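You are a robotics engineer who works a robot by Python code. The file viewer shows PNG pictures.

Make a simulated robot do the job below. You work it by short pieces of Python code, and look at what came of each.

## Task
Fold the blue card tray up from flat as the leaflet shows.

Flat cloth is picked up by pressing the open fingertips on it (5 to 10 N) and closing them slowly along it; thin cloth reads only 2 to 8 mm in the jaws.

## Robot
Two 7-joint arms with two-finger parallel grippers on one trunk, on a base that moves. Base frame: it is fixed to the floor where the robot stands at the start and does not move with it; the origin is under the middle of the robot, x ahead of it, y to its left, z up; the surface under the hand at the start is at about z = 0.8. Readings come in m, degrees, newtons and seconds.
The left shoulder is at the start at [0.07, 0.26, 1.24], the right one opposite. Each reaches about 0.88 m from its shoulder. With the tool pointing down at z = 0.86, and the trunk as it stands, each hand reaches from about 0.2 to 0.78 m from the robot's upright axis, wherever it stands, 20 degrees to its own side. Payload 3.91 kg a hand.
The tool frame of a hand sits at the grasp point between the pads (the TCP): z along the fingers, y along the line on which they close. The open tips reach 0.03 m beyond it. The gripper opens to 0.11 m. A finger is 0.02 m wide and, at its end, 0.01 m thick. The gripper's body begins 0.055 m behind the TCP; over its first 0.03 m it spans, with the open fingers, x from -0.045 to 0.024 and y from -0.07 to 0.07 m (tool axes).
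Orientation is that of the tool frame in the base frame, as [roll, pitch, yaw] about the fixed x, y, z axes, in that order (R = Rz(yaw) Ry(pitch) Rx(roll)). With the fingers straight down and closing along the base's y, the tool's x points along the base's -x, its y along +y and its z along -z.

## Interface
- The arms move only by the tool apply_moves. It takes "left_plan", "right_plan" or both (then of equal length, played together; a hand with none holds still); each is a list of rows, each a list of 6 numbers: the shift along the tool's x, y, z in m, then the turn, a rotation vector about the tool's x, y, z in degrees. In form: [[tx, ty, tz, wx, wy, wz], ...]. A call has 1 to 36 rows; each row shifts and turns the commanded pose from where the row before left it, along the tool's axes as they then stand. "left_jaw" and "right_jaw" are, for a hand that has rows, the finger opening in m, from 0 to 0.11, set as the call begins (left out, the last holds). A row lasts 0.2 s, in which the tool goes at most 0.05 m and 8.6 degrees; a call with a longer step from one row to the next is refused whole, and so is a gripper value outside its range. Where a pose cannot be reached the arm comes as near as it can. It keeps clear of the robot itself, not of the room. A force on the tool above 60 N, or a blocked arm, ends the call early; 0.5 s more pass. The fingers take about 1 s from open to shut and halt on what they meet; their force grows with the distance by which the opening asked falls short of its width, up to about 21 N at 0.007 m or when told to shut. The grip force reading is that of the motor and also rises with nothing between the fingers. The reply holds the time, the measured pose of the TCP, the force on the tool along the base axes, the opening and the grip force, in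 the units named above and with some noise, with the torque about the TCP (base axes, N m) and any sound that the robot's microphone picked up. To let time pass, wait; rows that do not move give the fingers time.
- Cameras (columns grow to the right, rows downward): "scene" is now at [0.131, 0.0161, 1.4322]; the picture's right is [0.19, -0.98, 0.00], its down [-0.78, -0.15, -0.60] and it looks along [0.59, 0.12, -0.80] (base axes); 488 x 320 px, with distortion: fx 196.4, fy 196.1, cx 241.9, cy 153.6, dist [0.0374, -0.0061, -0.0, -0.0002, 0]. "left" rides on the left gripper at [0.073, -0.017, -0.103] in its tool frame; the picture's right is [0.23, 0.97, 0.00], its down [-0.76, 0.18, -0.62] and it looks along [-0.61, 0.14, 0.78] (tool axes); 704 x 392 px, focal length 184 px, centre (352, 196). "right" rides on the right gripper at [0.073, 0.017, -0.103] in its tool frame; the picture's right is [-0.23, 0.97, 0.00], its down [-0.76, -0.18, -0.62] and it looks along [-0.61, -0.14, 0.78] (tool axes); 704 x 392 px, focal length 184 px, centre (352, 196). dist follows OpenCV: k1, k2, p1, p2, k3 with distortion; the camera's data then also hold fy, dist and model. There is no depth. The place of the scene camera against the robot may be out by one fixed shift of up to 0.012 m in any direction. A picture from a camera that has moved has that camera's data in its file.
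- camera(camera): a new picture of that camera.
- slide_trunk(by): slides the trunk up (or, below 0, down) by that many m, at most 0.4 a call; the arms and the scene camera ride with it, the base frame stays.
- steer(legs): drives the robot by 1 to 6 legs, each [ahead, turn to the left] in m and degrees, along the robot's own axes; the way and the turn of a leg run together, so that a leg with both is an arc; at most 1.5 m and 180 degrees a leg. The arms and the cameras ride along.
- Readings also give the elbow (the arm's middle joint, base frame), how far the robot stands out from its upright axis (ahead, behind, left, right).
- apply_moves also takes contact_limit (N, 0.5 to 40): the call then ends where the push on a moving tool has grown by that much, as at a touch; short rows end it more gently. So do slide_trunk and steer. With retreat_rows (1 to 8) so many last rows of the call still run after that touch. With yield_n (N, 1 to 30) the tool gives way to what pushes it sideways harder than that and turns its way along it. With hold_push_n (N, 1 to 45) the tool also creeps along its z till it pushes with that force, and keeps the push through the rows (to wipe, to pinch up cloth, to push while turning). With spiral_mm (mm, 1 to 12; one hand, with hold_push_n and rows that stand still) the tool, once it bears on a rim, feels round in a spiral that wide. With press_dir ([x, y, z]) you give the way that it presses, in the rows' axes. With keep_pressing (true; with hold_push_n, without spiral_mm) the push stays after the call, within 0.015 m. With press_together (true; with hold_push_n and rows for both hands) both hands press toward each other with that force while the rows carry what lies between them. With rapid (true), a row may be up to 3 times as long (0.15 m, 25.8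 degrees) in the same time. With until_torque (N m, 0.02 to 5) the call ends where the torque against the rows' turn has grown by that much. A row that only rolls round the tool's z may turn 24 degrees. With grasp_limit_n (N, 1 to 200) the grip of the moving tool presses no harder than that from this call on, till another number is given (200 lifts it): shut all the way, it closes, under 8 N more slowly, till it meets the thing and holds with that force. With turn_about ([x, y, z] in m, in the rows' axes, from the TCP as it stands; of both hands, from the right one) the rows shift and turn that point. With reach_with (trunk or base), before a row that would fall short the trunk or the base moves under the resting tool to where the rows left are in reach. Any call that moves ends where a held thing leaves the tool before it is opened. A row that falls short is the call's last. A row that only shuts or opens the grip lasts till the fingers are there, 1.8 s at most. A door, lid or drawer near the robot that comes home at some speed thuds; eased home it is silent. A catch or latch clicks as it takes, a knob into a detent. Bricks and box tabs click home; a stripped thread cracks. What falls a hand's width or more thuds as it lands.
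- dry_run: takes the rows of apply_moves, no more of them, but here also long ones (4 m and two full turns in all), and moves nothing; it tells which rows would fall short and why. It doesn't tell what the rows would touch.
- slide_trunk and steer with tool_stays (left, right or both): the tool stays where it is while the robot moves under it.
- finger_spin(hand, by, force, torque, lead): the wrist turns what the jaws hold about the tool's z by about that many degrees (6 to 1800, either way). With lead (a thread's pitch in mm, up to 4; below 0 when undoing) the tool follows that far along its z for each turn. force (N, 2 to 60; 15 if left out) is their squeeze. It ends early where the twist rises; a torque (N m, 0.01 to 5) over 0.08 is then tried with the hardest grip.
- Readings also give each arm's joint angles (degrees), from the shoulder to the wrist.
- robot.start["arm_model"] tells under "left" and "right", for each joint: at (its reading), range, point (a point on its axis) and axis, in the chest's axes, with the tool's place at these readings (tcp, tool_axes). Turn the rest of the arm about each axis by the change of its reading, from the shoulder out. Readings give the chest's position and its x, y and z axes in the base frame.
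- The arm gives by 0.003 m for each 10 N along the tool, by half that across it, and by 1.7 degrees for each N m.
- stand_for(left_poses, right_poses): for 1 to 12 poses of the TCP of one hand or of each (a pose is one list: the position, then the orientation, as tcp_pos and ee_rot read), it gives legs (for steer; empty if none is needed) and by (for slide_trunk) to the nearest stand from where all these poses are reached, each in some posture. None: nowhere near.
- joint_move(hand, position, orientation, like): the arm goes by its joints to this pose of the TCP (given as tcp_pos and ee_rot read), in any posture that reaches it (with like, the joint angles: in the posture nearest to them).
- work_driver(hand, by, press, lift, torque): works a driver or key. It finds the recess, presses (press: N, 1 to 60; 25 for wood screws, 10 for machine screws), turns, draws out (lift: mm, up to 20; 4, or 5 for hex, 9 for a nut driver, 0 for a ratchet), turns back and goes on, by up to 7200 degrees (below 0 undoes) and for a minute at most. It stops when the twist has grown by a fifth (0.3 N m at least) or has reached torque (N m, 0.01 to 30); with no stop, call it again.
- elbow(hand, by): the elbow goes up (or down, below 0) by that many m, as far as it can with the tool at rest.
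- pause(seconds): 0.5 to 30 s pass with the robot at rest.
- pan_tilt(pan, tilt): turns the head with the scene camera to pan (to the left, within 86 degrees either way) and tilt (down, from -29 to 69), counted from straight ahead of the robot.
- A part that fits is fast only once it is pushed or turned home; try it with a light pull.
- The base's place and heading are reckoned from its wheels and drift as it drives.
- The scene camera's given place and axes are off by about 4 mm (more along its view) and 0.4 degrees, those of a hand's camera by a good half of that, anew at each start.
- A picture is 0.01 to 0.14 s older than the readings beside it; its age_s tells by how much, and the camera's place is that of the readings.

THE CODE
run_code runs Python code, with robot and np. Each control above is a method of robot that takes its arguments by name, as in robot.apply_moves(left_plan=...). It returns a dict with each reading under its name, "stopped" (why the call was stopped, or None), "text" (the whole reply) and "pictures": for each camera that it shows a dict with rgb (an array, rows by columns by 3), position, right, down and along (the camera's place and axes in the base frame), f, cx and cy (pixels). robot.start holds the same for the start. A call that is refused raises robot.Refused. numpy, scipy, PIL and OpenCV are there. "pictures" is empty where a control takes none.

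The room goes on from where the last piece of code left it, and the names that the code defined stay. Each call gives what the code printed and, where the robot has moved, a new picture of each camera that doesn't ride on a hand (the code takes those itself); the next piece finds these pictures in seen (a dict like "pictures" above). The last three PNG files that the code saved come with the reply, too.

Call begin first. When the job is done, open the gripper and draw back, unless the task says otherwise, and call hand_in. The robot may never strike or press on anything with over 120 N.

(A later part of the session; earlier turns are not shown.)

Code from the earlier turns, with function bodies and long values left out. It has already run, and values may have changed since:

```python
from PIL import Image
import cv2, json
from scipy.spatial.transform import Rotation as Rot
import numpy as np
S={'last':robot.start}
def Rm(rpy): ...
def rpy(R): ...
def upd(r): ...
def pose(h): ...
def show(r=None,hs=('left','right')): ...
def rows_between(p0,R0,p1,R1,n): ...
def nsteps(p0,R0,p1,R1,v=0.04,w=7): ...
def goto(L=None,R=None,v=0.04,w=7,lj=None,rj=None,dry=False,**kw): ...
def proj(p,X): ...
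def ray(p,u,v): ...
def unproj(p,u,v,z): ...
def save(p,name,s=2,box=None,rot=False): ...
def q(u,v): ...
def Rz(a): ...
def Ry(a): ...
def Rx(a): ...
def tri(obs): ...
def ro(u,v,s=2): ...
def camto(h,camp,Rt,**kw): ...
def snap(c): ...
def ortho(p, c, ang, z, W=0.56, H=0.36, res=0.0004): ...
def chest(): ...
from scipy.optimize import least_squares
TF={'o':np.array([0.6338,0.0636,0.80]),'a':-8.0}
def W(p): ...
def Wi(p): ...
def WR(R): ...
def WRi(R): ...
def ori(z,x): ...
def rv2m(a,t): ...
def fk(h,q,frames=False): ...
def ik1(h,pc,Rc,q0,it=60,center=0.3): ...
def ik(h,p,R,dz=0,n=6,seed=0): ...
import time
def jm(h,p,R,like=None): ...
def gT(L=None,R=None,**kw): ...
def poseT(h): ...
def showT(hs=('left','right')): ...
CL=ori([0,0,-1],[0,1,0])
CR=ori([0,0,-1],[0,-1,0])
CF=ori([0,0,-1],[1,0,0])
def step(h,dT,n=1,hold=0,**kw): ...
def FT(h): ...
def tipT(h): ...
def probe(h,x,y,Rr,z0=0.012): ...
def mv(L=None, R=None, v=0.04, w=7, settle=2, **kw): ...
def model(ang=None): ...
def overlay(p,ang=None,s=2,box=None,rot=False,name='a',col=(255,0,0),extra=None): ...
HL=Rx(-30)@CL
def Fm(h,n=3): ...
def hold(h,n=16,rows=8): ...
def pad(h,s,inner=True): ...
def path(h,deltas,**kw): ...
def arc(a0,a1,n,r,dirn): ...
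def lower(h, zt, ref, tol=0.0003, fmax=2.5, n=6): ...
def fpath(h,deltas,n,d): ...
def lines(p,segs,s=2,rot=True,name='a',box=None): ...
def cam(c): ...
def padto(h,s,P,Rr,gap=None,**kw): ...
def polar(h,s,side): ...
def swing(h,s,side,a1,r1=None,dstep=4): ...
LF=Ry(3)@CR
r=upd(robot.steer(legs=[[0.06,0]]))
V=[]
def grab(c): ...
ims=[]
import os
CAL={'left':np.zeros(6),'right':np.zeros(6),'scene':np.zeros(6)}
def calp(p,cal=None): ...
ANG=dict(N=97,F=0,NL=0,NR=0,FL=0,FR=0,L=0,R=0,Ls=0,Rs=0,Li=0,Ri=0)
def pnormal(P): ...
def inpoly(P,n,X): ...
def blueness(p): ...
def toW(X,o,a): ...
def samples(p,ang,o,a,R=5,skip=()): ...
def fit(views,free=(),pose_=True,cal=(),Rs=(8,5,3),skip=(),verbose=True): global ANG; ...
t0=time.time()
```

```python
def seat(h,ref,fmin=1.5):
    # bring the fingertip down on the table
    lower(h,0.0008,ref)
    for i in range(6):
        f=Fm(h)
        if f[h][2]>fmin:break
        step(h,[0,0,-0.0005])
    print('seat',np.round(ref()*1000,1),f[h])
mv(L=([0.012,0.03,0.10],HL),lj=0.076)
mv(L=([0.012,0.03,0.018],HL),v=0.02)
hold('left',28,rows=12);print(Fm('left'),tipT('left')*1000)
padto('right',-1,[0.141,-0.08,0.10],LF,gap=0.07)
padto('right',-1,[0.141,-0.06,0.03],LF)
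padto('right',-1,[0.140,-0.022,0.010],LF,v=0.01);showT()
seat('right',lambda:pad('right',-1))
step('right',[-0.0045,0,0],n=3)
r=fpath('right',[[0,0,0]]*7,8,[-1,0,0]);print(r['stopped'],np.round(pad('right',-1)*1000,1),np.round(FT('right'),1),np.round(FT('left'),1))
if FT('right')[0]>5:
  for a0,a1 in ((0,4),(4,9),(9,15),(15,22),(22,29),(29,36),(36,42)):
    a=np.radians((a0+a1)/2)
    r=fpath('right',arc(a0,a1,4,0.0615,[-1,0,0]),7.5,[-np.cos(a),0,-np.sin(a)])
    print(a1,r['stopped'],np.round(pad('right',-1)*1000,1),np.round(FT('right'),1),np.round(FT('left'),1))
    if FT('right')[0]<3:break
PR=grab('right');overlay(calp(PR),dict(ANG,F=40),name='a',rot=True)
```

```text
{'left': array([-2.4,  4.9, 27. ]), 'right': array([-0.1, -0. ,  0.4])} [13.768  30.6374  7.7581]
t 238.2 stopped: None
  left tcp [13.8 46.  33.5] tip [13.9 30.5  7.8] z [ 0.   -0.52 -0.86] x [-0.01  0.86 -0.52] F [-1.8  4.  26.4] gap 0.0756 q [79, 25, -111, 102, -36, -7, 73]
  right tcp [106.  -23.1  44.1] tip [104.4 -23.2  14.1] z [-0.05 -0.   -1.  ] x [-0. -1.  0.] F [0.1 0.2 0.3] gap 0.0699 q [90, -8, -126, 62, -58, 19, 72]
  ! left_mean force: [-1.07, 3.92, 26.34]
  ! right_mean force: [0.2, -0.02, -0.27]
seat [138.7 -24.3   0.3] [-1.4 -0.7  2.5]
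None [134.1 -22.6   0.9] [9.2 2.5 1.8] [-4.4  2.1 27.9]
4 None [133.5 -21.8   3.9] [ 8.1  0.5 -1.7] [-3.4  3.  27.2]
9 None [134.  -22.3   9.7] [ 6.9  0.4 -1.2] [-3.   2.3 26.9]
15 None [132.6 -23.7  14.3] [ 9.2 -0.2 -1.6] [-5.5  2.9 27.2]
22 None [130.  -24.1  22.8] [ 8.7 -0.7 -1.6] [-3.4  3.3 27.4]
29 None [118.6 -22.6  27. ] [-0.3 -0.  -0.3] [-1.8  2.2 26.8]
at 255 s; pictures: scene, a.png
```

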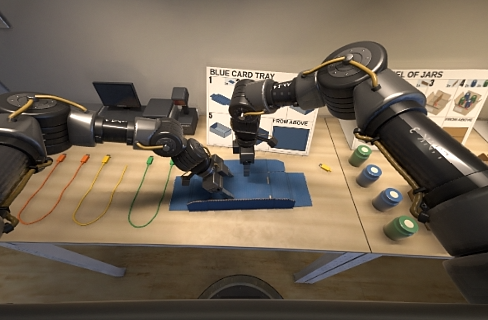

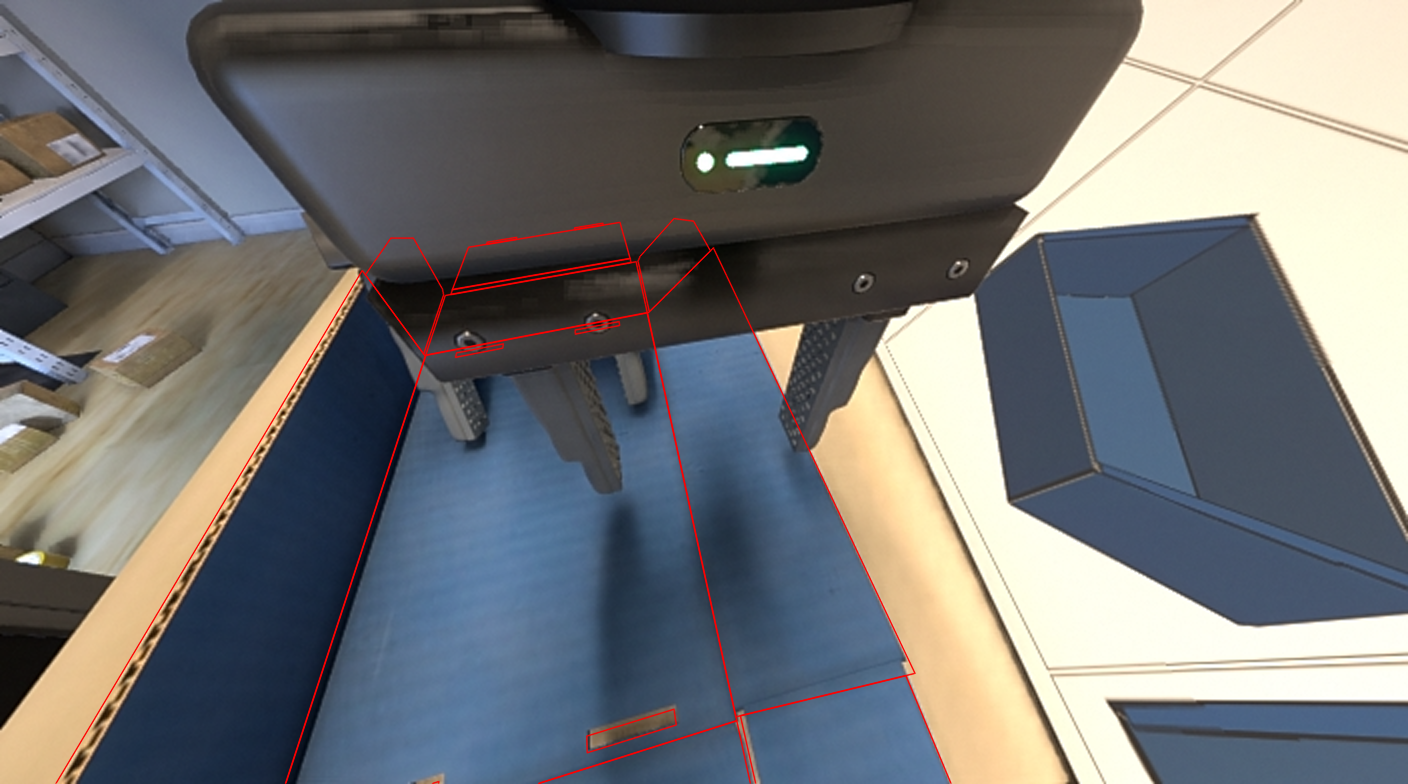

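```python
PL=grab('left');ANG['F']=5
fit([PL,PR],free=('F',))
overlay(calp(PL),ANG,name='a',rot=True)
```

```text
pose [0.6314 0.0554 0.8   ] -8.24 {'F': (-2.5, 43)} n [34, 53] med 0.45 mean 0.36
at 256 s; pictures: scene, a.png
```

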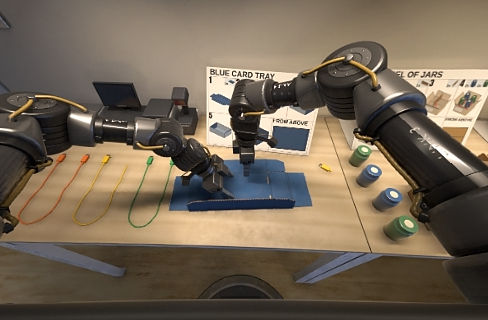

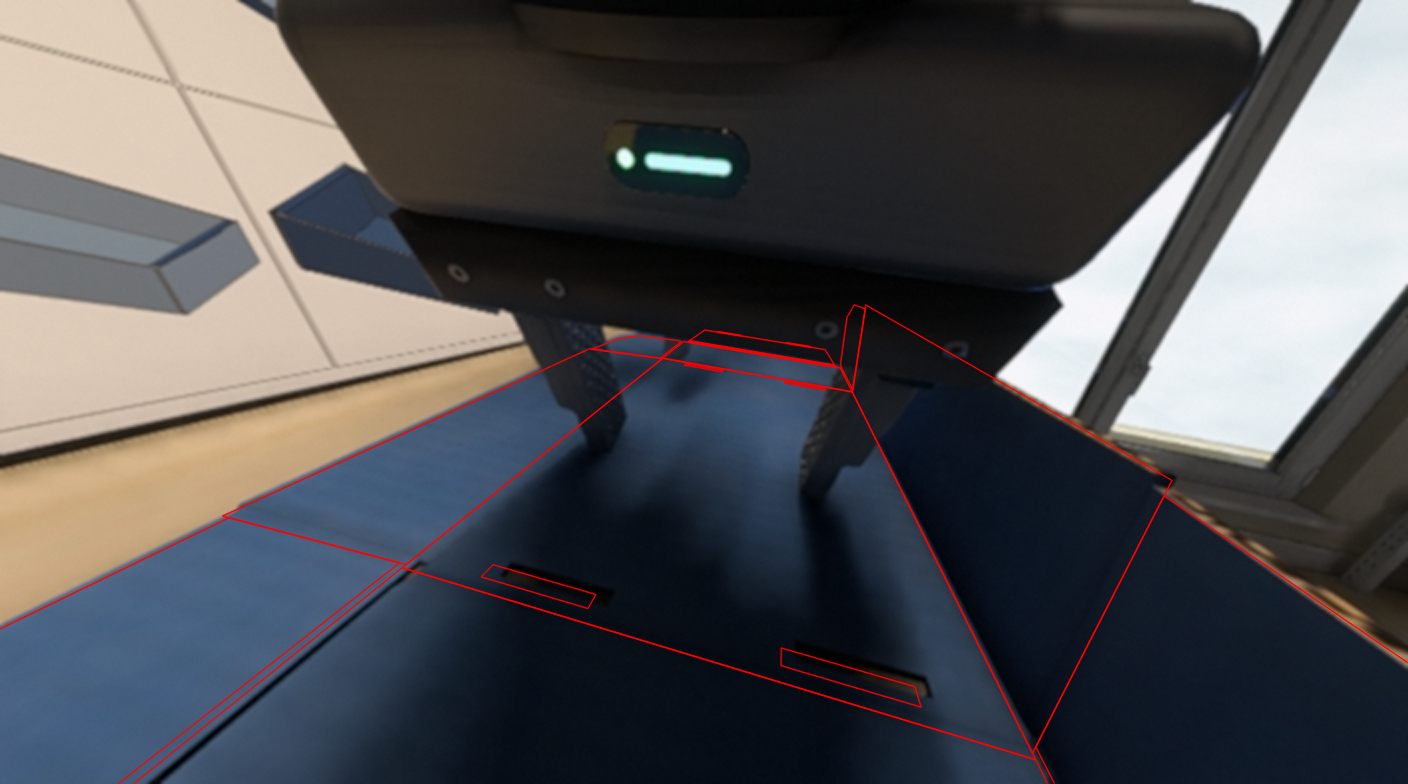

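```python
TF['o']=np.array([0.6286,0.0544,0.8]);TF['a']=-7.48
fit([PL,PR],free=('F',),pose_=False)
padto('right',-1,[0.140,-0.018,0.025],LF,v=0.01)
padto('right',-1,[0.140,-0.018,0.008],LF,v=0.01)
seat('right',lambda:pad('right',-1),fmin=3)
step('right',[-0.004,0,0],n=3)
r=fpath('right',[[0,0,0]]*7,11,[-1,0,0]);print(r['stopped'],np.round(pad('right',-1)*1000,1),np.round(FT('right'),1),np.round(FT('left'),1))
if FT('right')[0]>8 and pad('right',-1)[0]>0.131:
    a=np.radians(12)
    r=fpath('right',arc(0,40,12,0.0615,[-1,0,0]),11,[-np.cos(a),0,-np.sin(a)])
    print(r['stopped'],np.round(pad('right',-1)*1000,1),np.round(FT('right'),1),np.round(FT('left'),1))
PL=grab('left');overlay(calp(PL),dict(ANG,F=38),name='a',rot=True)
```

```text
pose [0.6286 0.0544 0.8   ] -7.48 {'F': (-0.2, 44)} n [31, 33] med 0.26 mean -0.02
seat [139.4 -19.    0.5] [ 0.4 -0.9  4.5]
None [134.2 -17.7   0.7] [9.6 0.9 1.6] [-4.1  1.3 26. ]
None [121.  -19.   40.2] [8.4 0.4 1.8] [-3.6  1.6 26.9]
at 270 s; pictures: scene, a.png
```

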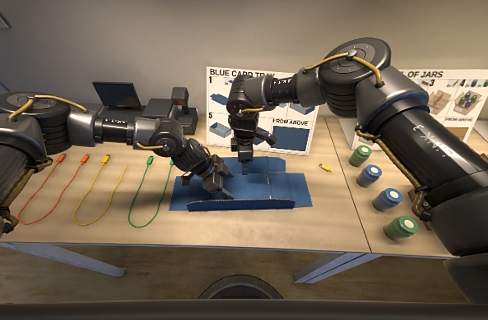

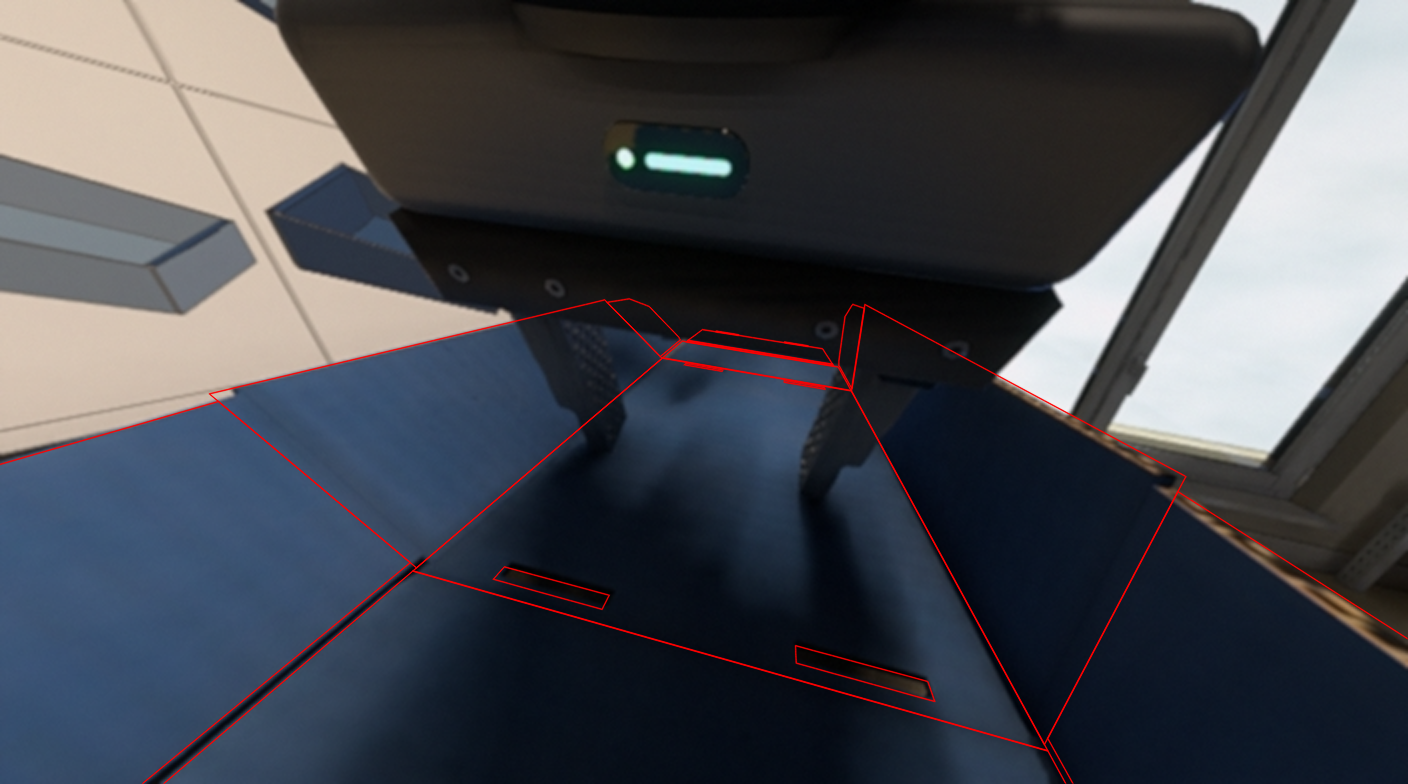

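```python
a=np.radians(38)
r=fpath('right',arc(39,52,4,0.0615,[-1,0,0]),9,[-np.cos(a),0,-np.sin(a)])
print(r['stopped'],np.round(pad('right',-1)*1000,1),np.round(FT('right'),1),np.round(FT('left'),1))
if FT('right')[0]>3:
    r0,a0=polar('right',-1,1);print(r0,a0)
    swing('right',-1,1,25,r0+0.0005,dstep=5)
padto('right',-1,[0.142,-0.03,0.03],LF,v=0.01)
PL=grab('left');PR=grab('right');ANG['F']=18
fit([PL,PR],free=('F',),pose_=False)
overlay(calp(PL),ANG,name='a',rot=True)
```

```text
None [109.9 -18.2  50.1] [ 6.8 -0.5  1.6] [-3.9  2.7 27.2]
0.062348929267462695 52.027128296171895
None [ 0.0623 26.4305] {'left': array([-3.4,  2. , 26.6]), 'right': array([ 7.5, -1.2,  3.5])} []
pose [0.6286 0.0544 0.8   ] -7.48 {'F': (25.0, 24)} n [19, 23] med 0.51 mean 0.42
at 276 s; pictures: scene, a.png
```

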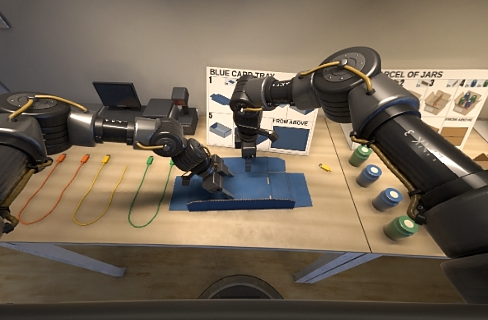

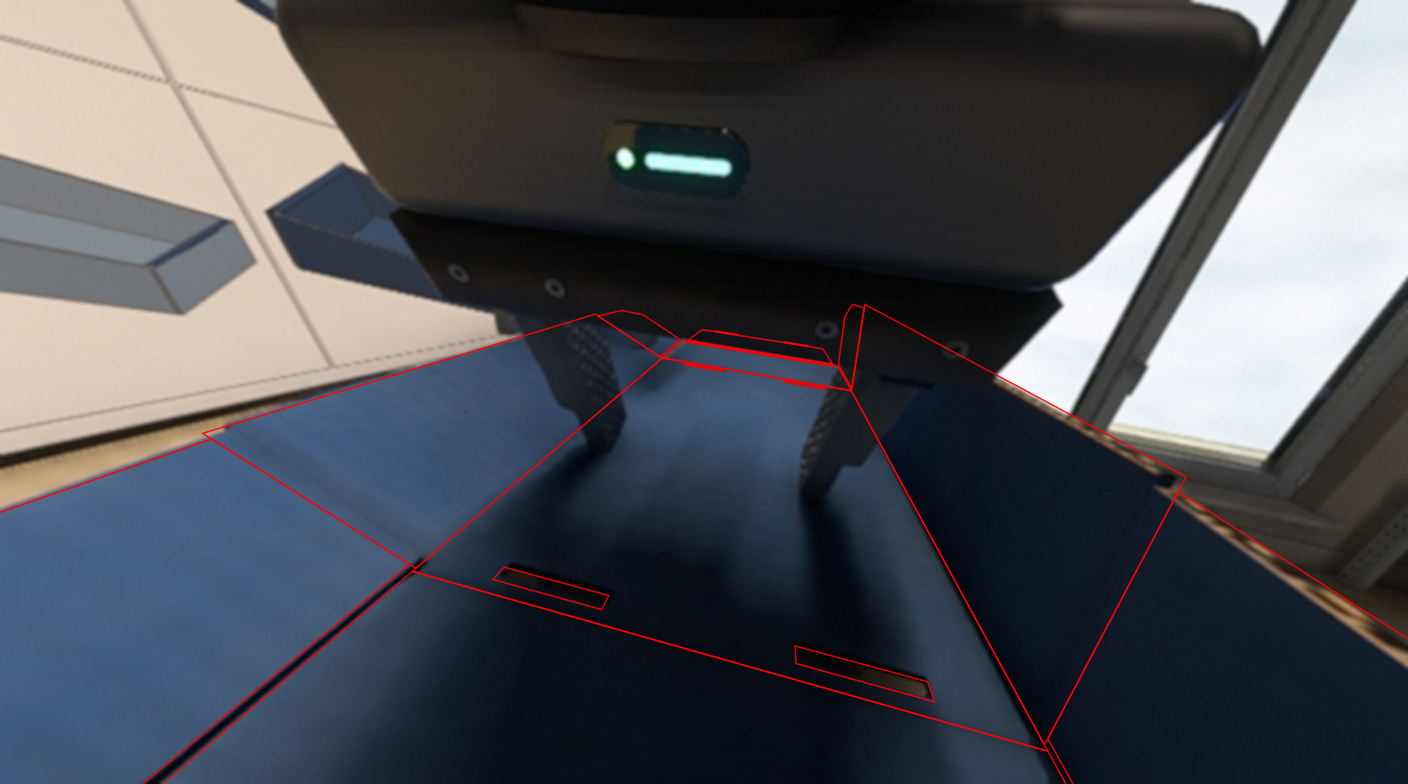

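```python
ANG['F']=23
LF2=Ry(10)@Rx(20)@CR
padto('right',-1,[0.142,-0.05,0.05],LF2,v=0.02)
step('left',[0,0,0.018],n=2)
HL2=Rx(-22)@CL
mv(L=([-0.012,0.03,0.018],HL2),lj=0.04,settle=5)
hold('left',26,rows=12);print(Fm('left'),tipT('left')*1000)
padto('right',-1,[0.138,-0.018,0.04],LF2,v=0.02)
padto('right',-1,[0.136,-0.018,0.011],LF2,v=0.01);showT()
r=fpath('right',[[0,0,0]]*7,4,[-1,0,0]);print(r['stopped'],np.round(pad('right',-1)*1000,1),np.round(FT('right'),1),np.round(FT('left'),1))
if FT('right')[0]>2:
    r=fpath('right',arc(25,60,10,0.0615,[-1,0,0]),5.5,[-1,0,0])
    print(r['stopped'],np.round(pad('right',-1)*1000,1),np.round(FT('right'),1),np.round(FT('left'),1),polar('right',-1,1))
PR=grab('right');overlay(calp(PR),dict(ANG,F=60),name='a',rot=True)
```

```text
{'left': array([-1.1,  4.2, 26.2]), 'right': array([-0.1,  0.1,  0.1])} [-11.7319  29.4918   6.6037]
t 287.5 stopped: None
  left tcp [-11.7  41.   34.3] tip [-11.7  29.5   6.6] z [ 0.   -0.38 -0.92] x [ 0.    0.92 -0.38] F [-0.5  2.7 24.6] gap 0.0403 q [82, 19, -112, 106, -46, -12, 82]
  right tcp [107.2 -28.5  48.1] tip [102.4 -18.1  20.4] z [-0.16  0.35 -0.92] x [-0.05 -0.94 -0.34] F [ 0.5  0.8 -0.4] gap 0.0696 q [85, 5, -114, 64, -52, 25, 64]
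  ! left_mean force: [-0.1, 4.11, 25.7]
  ! right_mean force: [-0.47, -0.14, 0.12]
None [128.7 -18.4  12.8] [0.2 0.  0.2] [-1.3  4.3 24.8]
at 290 s; pictures: scene, a.png
```

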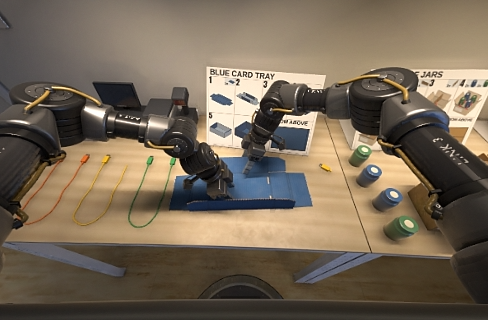

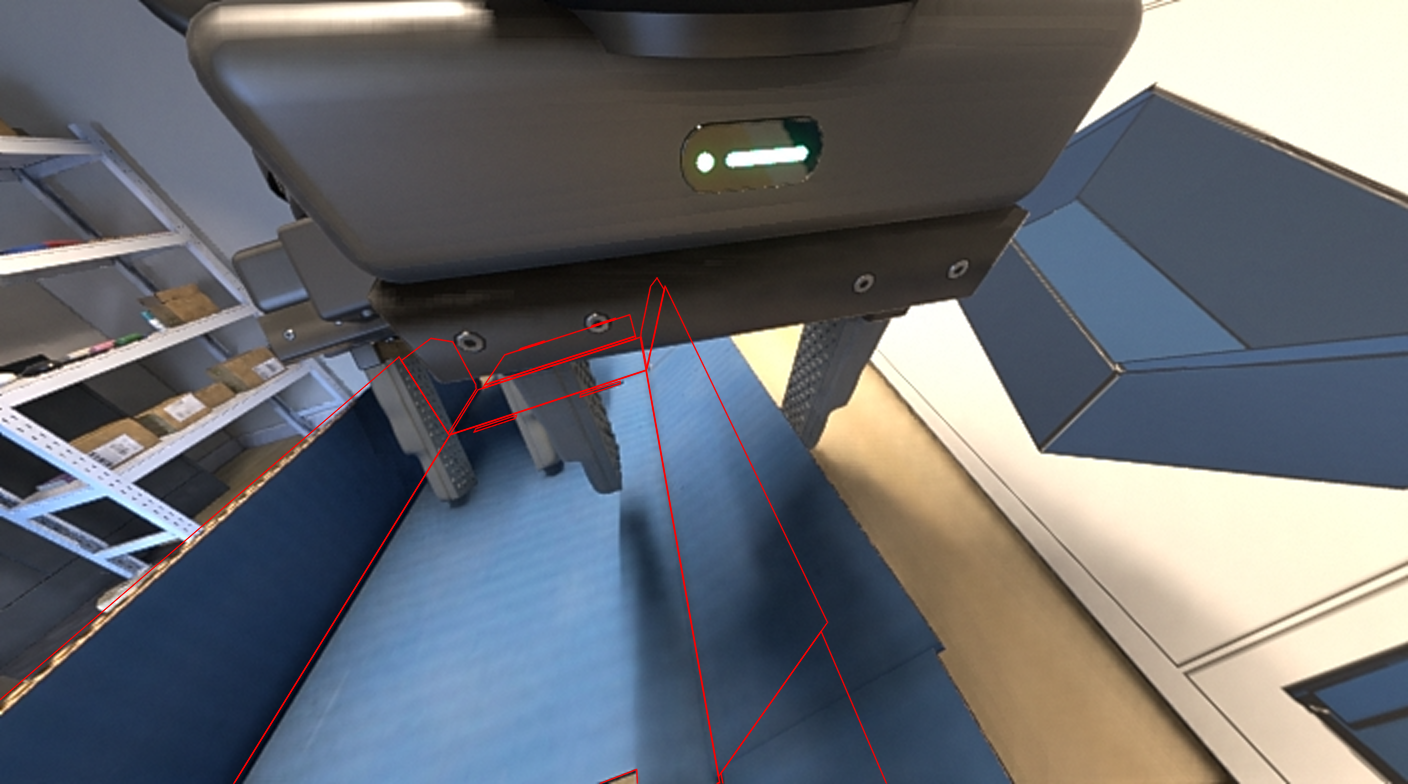

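```python
r=fpath('right',[[0,0,0]]*5,5,[-1,0,0]);print(r['stopped'],np.round(pad('right',-1)*1000,1),np.round(FT('right'),1),np.round(FT('left'),1))
if FT('right')[0]>2:
    r=fpath('right',arc(25,60,10,0.0615,[-1,0,0]),5.5,[-1,0,0])
    print(r['stopped'],np.round(pad('right',-1)*1000,1),np.round(FT('right'),1),np.round(FT('left'),1),polar('right',-1,1))
PR=grab('right');overlay(calp(PR),dict(ANG,F=60),name='a',rot=True)
```

```text
None [125.7 -17.9  14.8] [2.8 0.8 2.3] [-1.9  4.2 26.6]
None [105.9 -17.   40.5] [ 3.2  0.9 -3.4] [-1.7  4.  26.1] (np.float64(0.05237300740947037), np.float64(48.966563520731974))
at 294 s; pictures: scene, a.png
```

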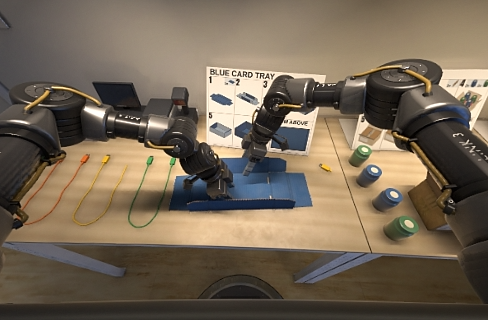

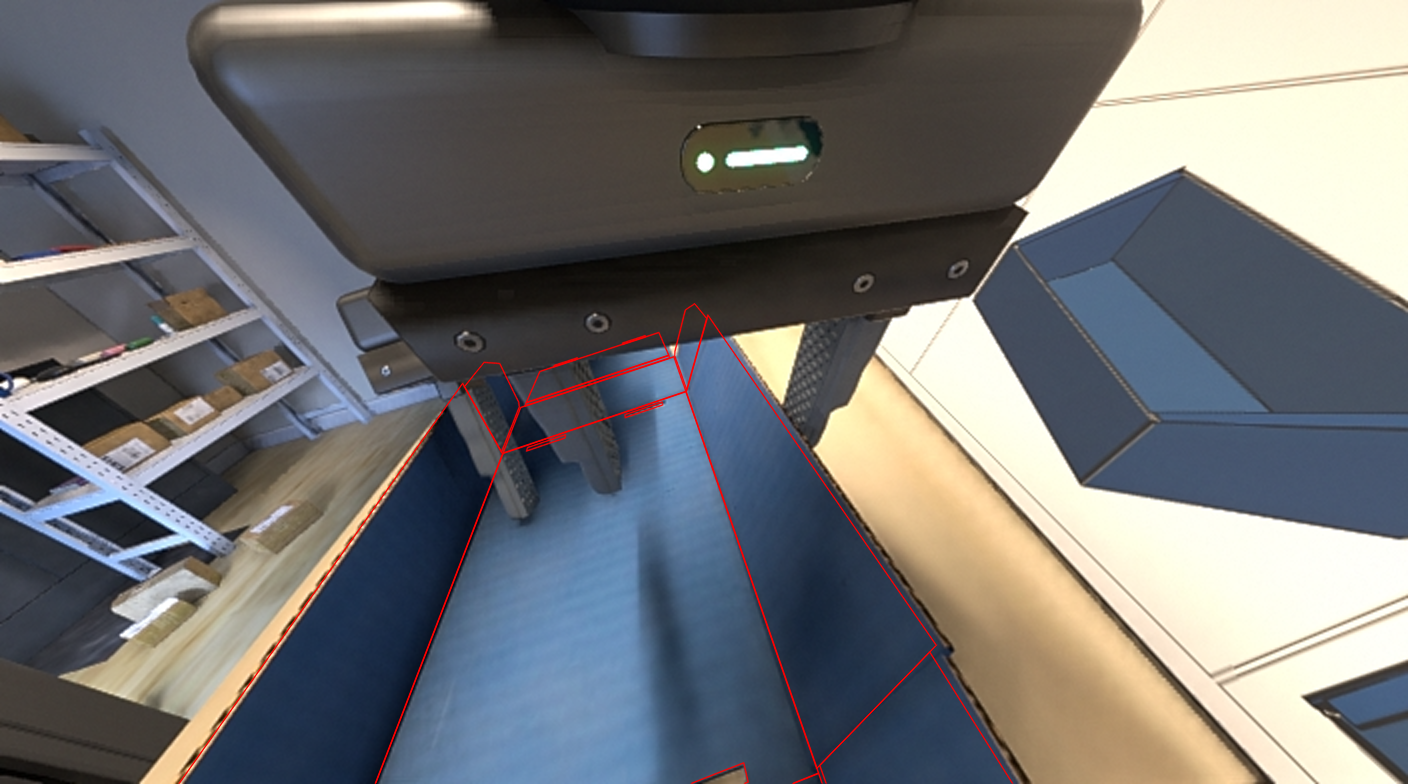

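```python
for a in (70,88,104,119):
    f=swing('right',-1,1,a,0.053)
    if np.linalg.norm(f['right'])>12:break
PR=grab('right');ANG['F']=126;fit([PR],free=('F',),pose_=False);overlay(calp(PR),ANG,name='a',rot=True)
for a in (100,72):
    f=swing('right',-1,1,a,0.053)
PR=grab('right');ANG['F']=89;fit([PR],free=('F',),pose_=False);overlay(calp(PR),ANG,name='b',rot=True)
```

```text
None [ 0.0543 69.9828] {'left': array([-1.7,  4.1, 26.2]), 'right': array([ 3. , -0.8, -2.5])} []
None [ 0.0528 87.7178] {'left': array([-1.5,  3.8, 26.2]), 'right': array([ 4.3,  0.4, -0.5])} []
None [  0.0539 104.0985] {'left': array([-1.9,  3.7, 26.2]), 'right': array([ 4.2,  0.3, -0.7])} []
None [  0.0531 117.9157] {'left': array([-1.7,  3.4, 26.2]), 'right': array([4. , 0.1, 1.3])} []
pose [0.6286 0.0544 0.8   ] -7.48 {'F': (122.1, 40)} n [82] med 0.85 mean 0.39
None [  0.0512 102.7581] {'left': array([-1.1,  3.4, 25.4]), 'right': array([1.1, 0.2, 1.3])} []
None [ 0.0528 71.6884] {'left': array([-0.8,  3.1, 25.7]), 'right': array([-0.2, -0.1, -0.2])} []
pose [0.6286 0.0544 0.8   ] -7.48 {'F': (85.1, 27)} n [61] med 0.62 mean 0.19
at 308 s; pictures: scene, a.png, b.png
```

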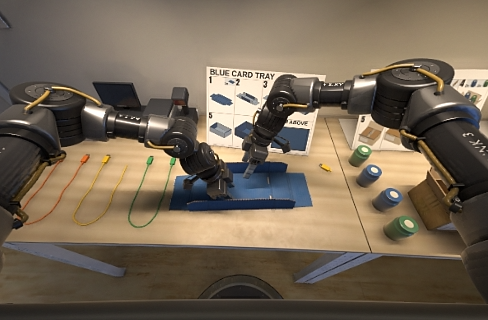

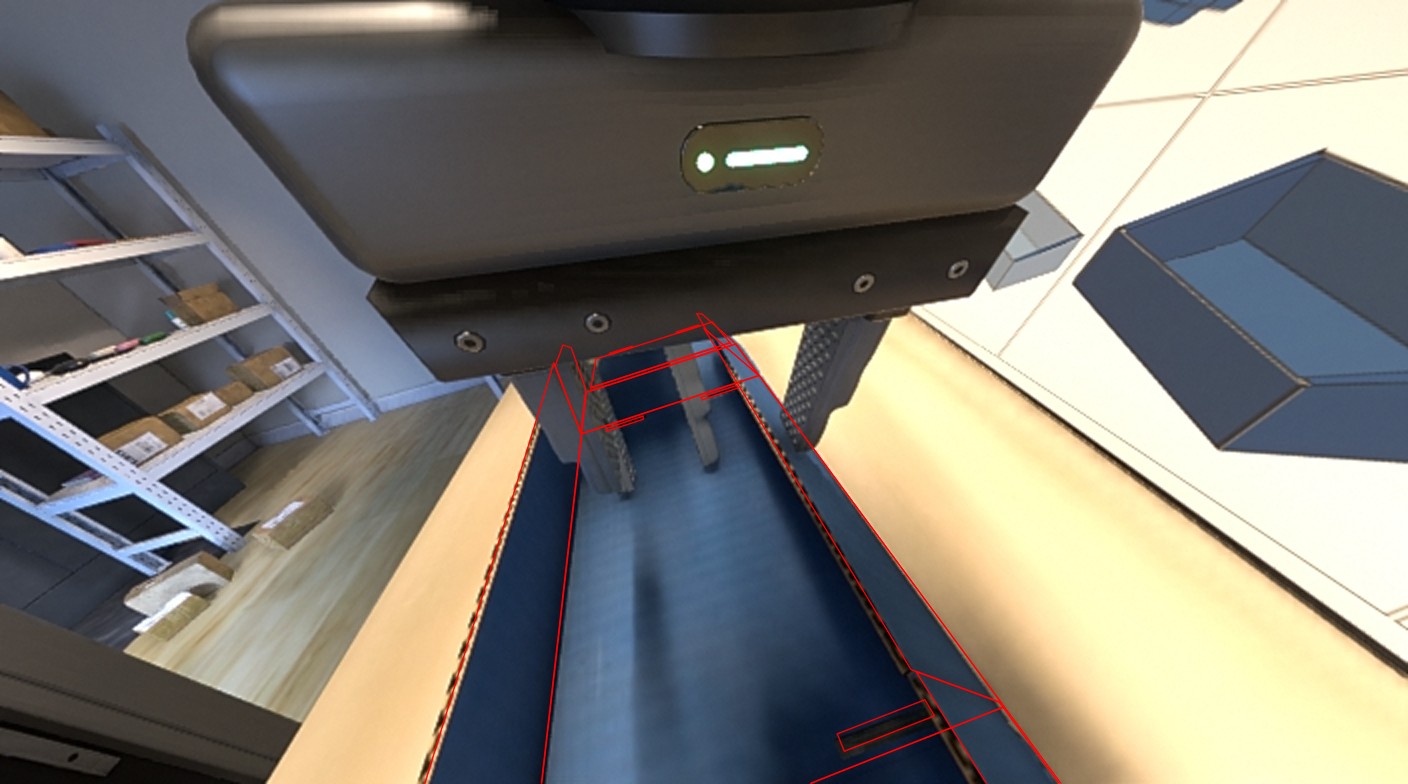

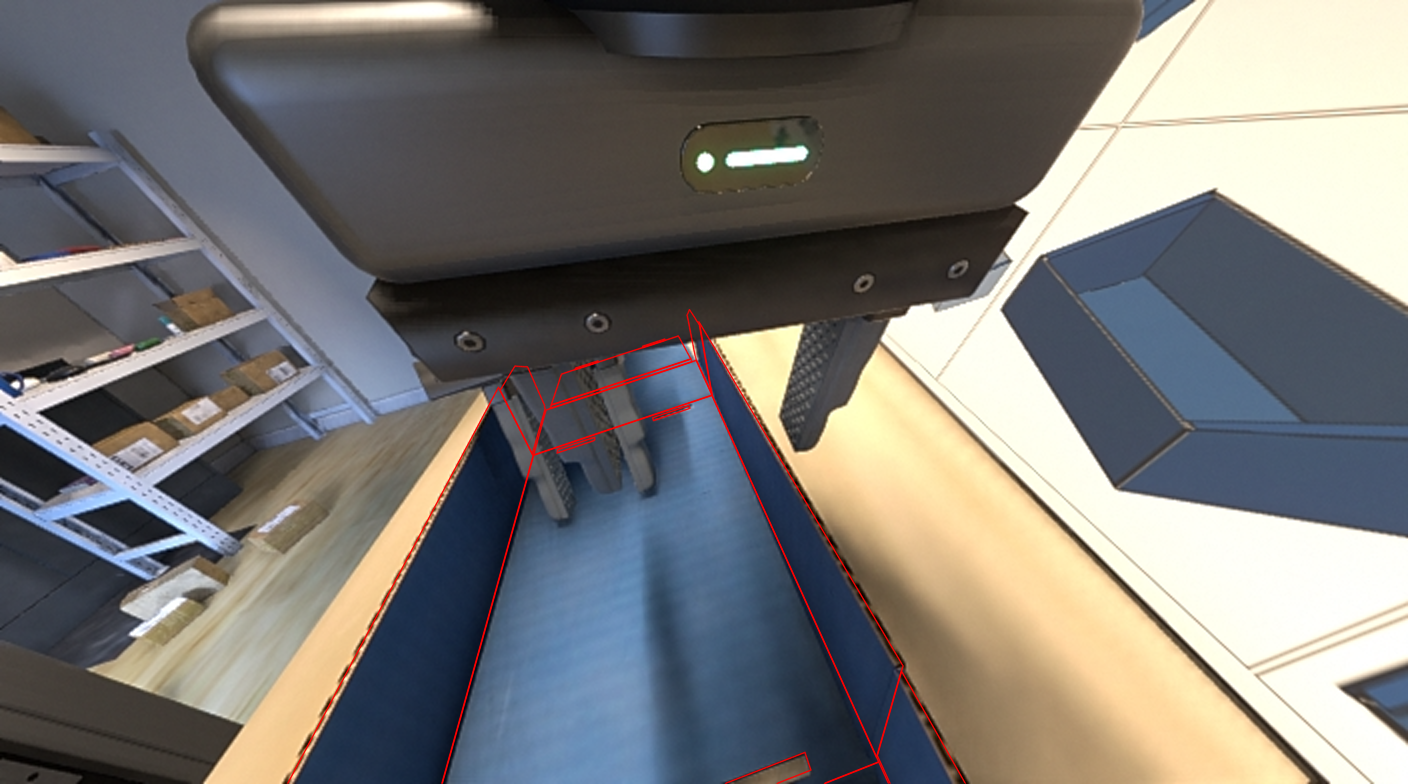

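```python
for a in (100,116,123):
    f=swing('right',-1,1,a,0.053)
PR=grab('right');ANG['F']=127;fit([PR],free=('F',),pose_=False)
for a in (100,74):
    f=swing('right',-1,1,a,0.053)
PR=grab('right');ANG['F']=90;fit([PR],free=('F','N'),pose_=False);overlay(calp(PR),ANG,name='b',rot=True)
```

```text
None [ 0.0538 98.0857] {'left': array([-1.3,  3. , 26.5]), 'right': array([ 1.9, -0.8, -0.5])} []
None [  0.0536 116.4682] {'left': array([-1.3,  2.7, 26. ]), 'right': array([3. , 0.5, 1.8])} []
None [  0.0535 124.0473] {'left': array([-1.1,  2.7, 26.2]), 'right': array([2.4, 0.3, 3.5])} []
pose [0.6286 0.0544 0.8   ] -7.48 {'F': (129.3, 37)} n [86] med 0.74 mean 0.35
None [  0.0521 100.3071] {'left': array([-1. ,  3. , 25.9]), 'right': array([ 0.4, -0.2,  0.2])} []
None [ 0.0534 73.4098] {'left': array([-0.9,  2.8, 25.8]), 'right': array([ 0. ,  0.1, -0. ])} []
pose [0.6286 0.0544 0.8   ] -7.48 {'F': (90.0, 0), 'N': (96.6, 26)} n [77] med 0.27 mean -0.06
at 320 s; pictures: scene, b.png
```

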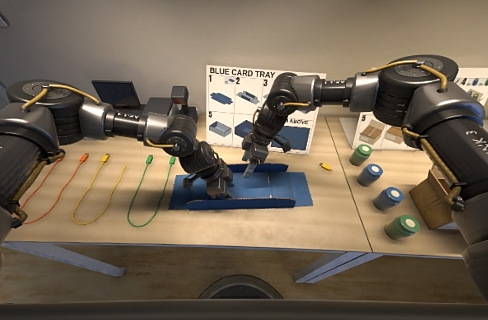

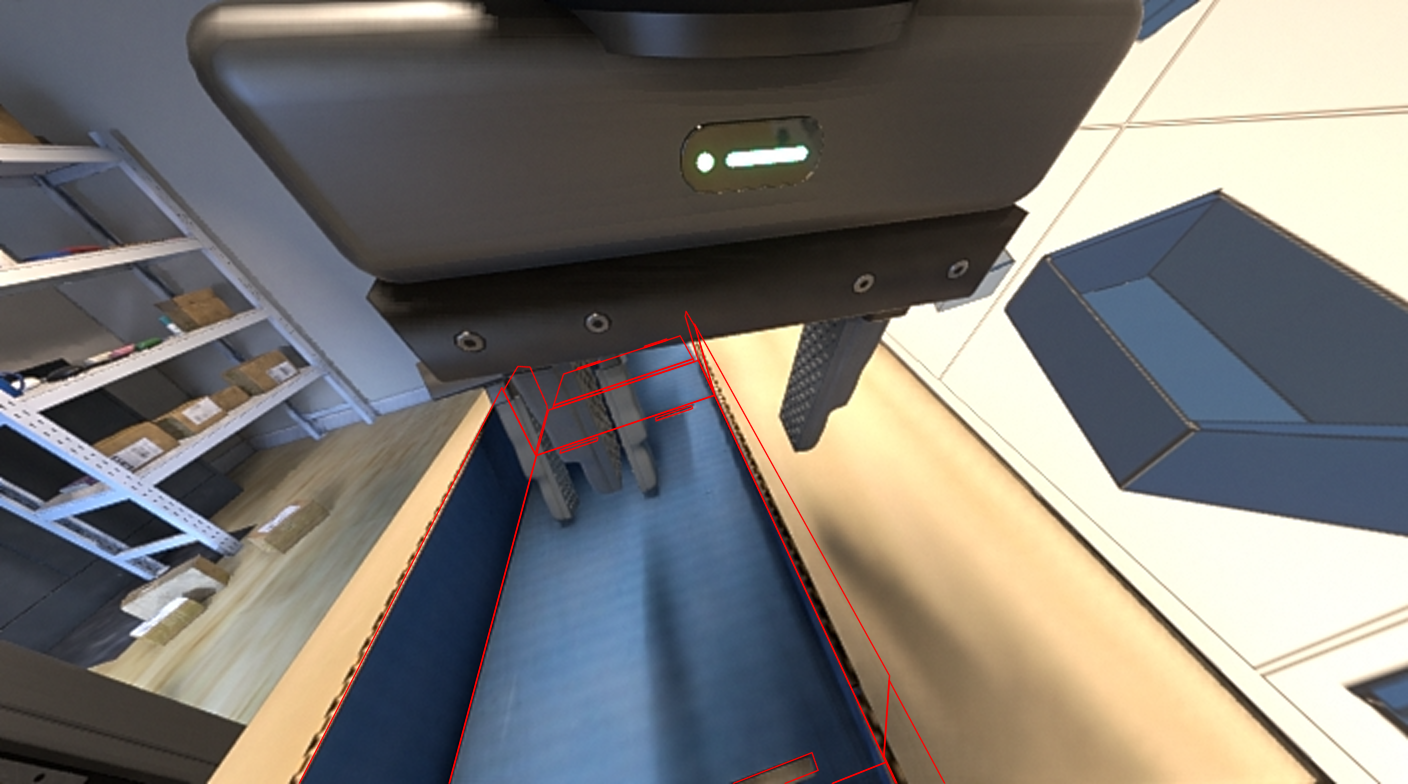

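```python
ANG['F']=98
LF3=Rx(20)@CR
mv(R=([0.066,-0.022,0.05],LF3),v=0.01,rj=0.03,settle=4)
print(polar('right',1,1))
for a in (90,78,68):
    f=swing('right',1,1,a,0.052)
upd(robot.pause(seconds=0.5))
f=swing('right',1,1,108,0.052)
PR=grab('right');ANG['F']=93;overlay(calp(PR),ANG,name='b',rot=True)
```

```text
(np.float64(0.05311951713264201), np.float64(113.60853587331476))
None [ 0.0507 89.5707] {'left': array([-0.7,  2.2, 25.8]), 'right': array([ 0.1, -0.5, -0. ])} []
None [ 0.0519 78.5451] {'left': array([-0.9,  1.7, 25.8]), 'right': array([-1.3,  0.3, -0.4])} []
None [ 0.0535 68.6689] {'left': array([-0.6,  1.9, 25.6]), 'right': array([-1.5,  0.2,  0.1])} []
None [  0.0514 107.4897] {'left': array([-1. ,  2.1, 26. ]), 'right': array([-0.1, -0. , -0. ])} []
at 331 s; pictures: scene, b.png
```

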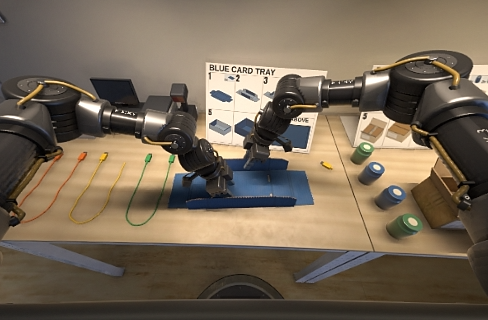

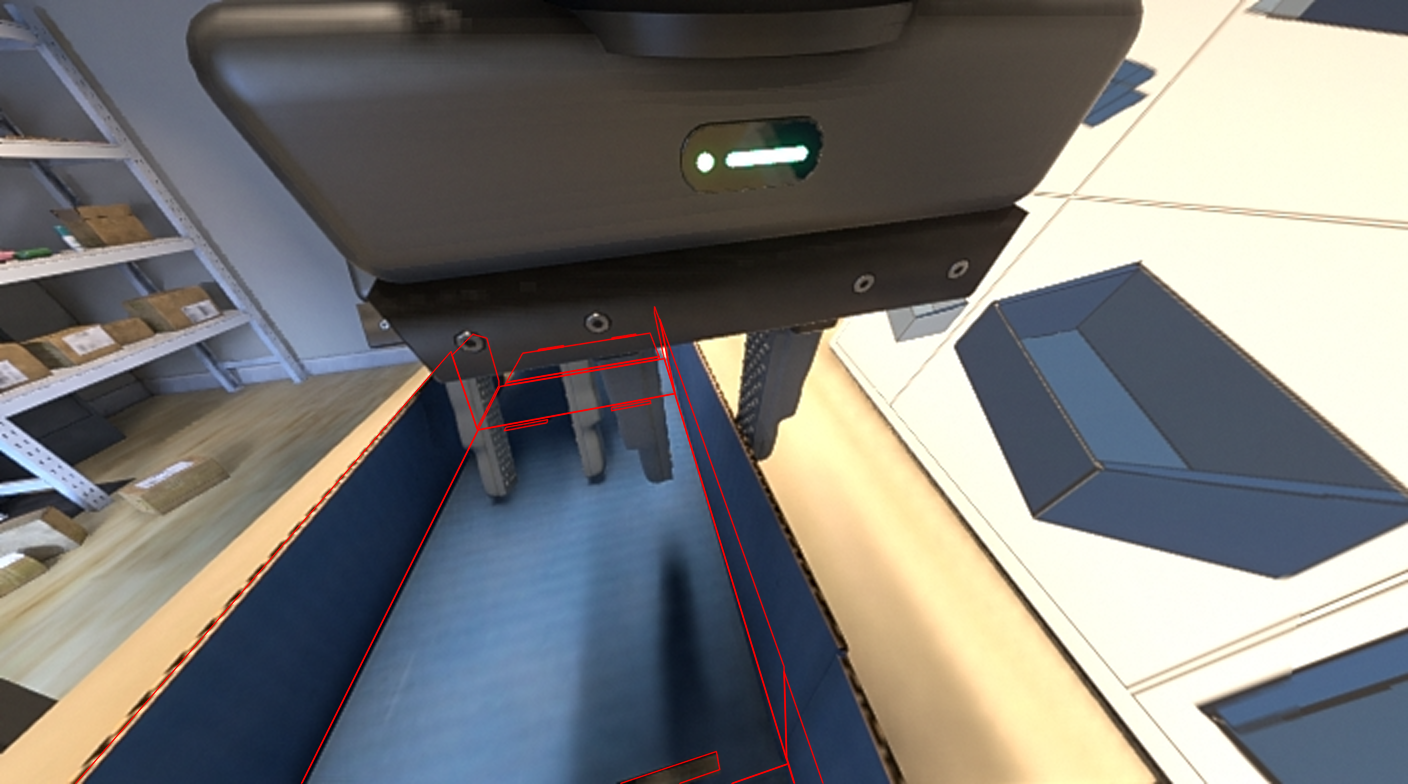

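```python
def scan(p,key,lo,hi):
    best=None
    for a in np.arange(lo,hi+1,3):
        g=dict(ANG);g[key]=a
        sm=[s for s in samples(calp(p),g,TF['o'],TF['a'],2.5) if s[0].startswith(key)]
        if best is None or len(sm)>best[0]:best=(len(sm),a)
    ANG[key]=best[1];fit([p],free=(key,),pose_=False,Rs=(4,3))
mv(R=([0.078,-0.022,0.05],LF3),v=0.005,rj=0.05,settle=4)
PR=grab('right');scan(PR,'F',65,100)
for a in (95,105):
    swing('right',-1,1,a,0.052)
    swing('right',-1,1,70,0.052)
    PR=grab('right');scan(PR,'F',65,105)
    if ANG['F']>87:break
overlay(calp(PR),ANG,name='b',rot=True)
```

```text
pose [0.6286 0.0544 0.8   ] -7.48 {'F': (79.9, 26)} n [35] med 0.43 mean -0.25
None [ 0.0523 95.2125] {'left': array([-1.8,  2.5, 26.1]), 'right': array([ 0.6, -0. ,  0.6])} []
None [ 0.0513 71.5984] {'left': array([-1. ,  2.1, 25.9]), 'right': array([-0.1,  0. , -0.2])} []
pose [0.6286 0.0544 0.8   ] -7.48 {'F': (64.2, 0)} n [30] med 1.24 mean 1.0
None [  0.052  102.4901] {'left': array([-1.8,  1.9, 26. ]), 'right': array([ 2., -0.,  0.])} []
None [ 0.0508 70.5365] {'left': array([-1.4,  2. , 25.9]), 'right': array([ 0.4, -0.1, -0.2])} []
pose [0.6286 0.0544 0.8   ] -7.48 {'F': (91.4, 27)} n [66] med 0.49 mean -0.02
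at 345 s; pictures: scene, b.png
```

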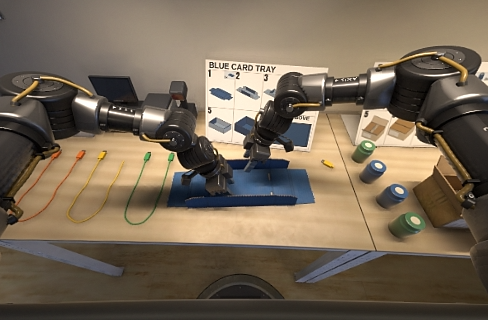

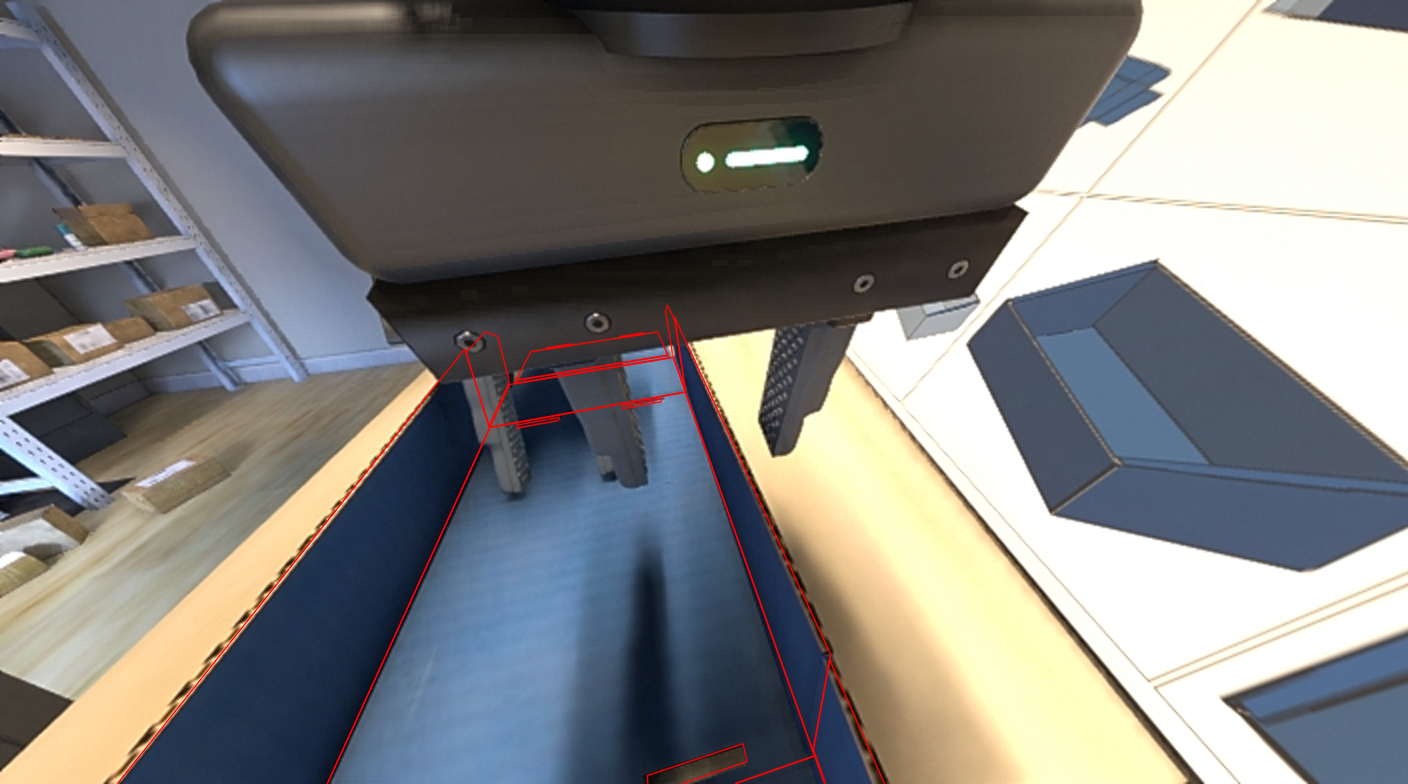

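```python
step('right',[0,-0.01,0.035],n=2)
mv(R=([-0.066,-0.04,0.088],LF3))
mv(R=([-0.066,-0.03,0.05],LF3),v=0.01)
for a in (100,86):
    swing('right',-1,-1,a,0.052)
swing('right',-1,-1,115,0.052)
step('right',[0,-0.01,0.05],n=2)
mv(R=([0,-0.10,0.12],CR),rj=0.11)
PR=grab('right');ANG['N']=92;fit([PR],free=('N','F'))
overlay(calp(PR),ANG,name='b',rot=True)
```

```text
None [ 0.0527 98.5991] {'left': array([-0.8,  1.7, 26.2]), 'right': array([ 0.1, -0.1, -0. ])} []
None [ 0.0505 87.9617] {'left': array([-0.8,  1.8, 26.3]), 'right': array([ 0.8, -0.1,  0.4])} []
None [  0.0534 113.5384] {'left': array([-0.8,  1.8, 25.8]), 'right': array([-0.2, -0.4, -0.1])} []
pose [0.629  0.0524 0.8   ] -8.24 {'N': (86.5, 17), 'F': (92.0, 19)} n [109] med 0.26 mean 0.03
at 360 s; pictures: scene, b.png
```

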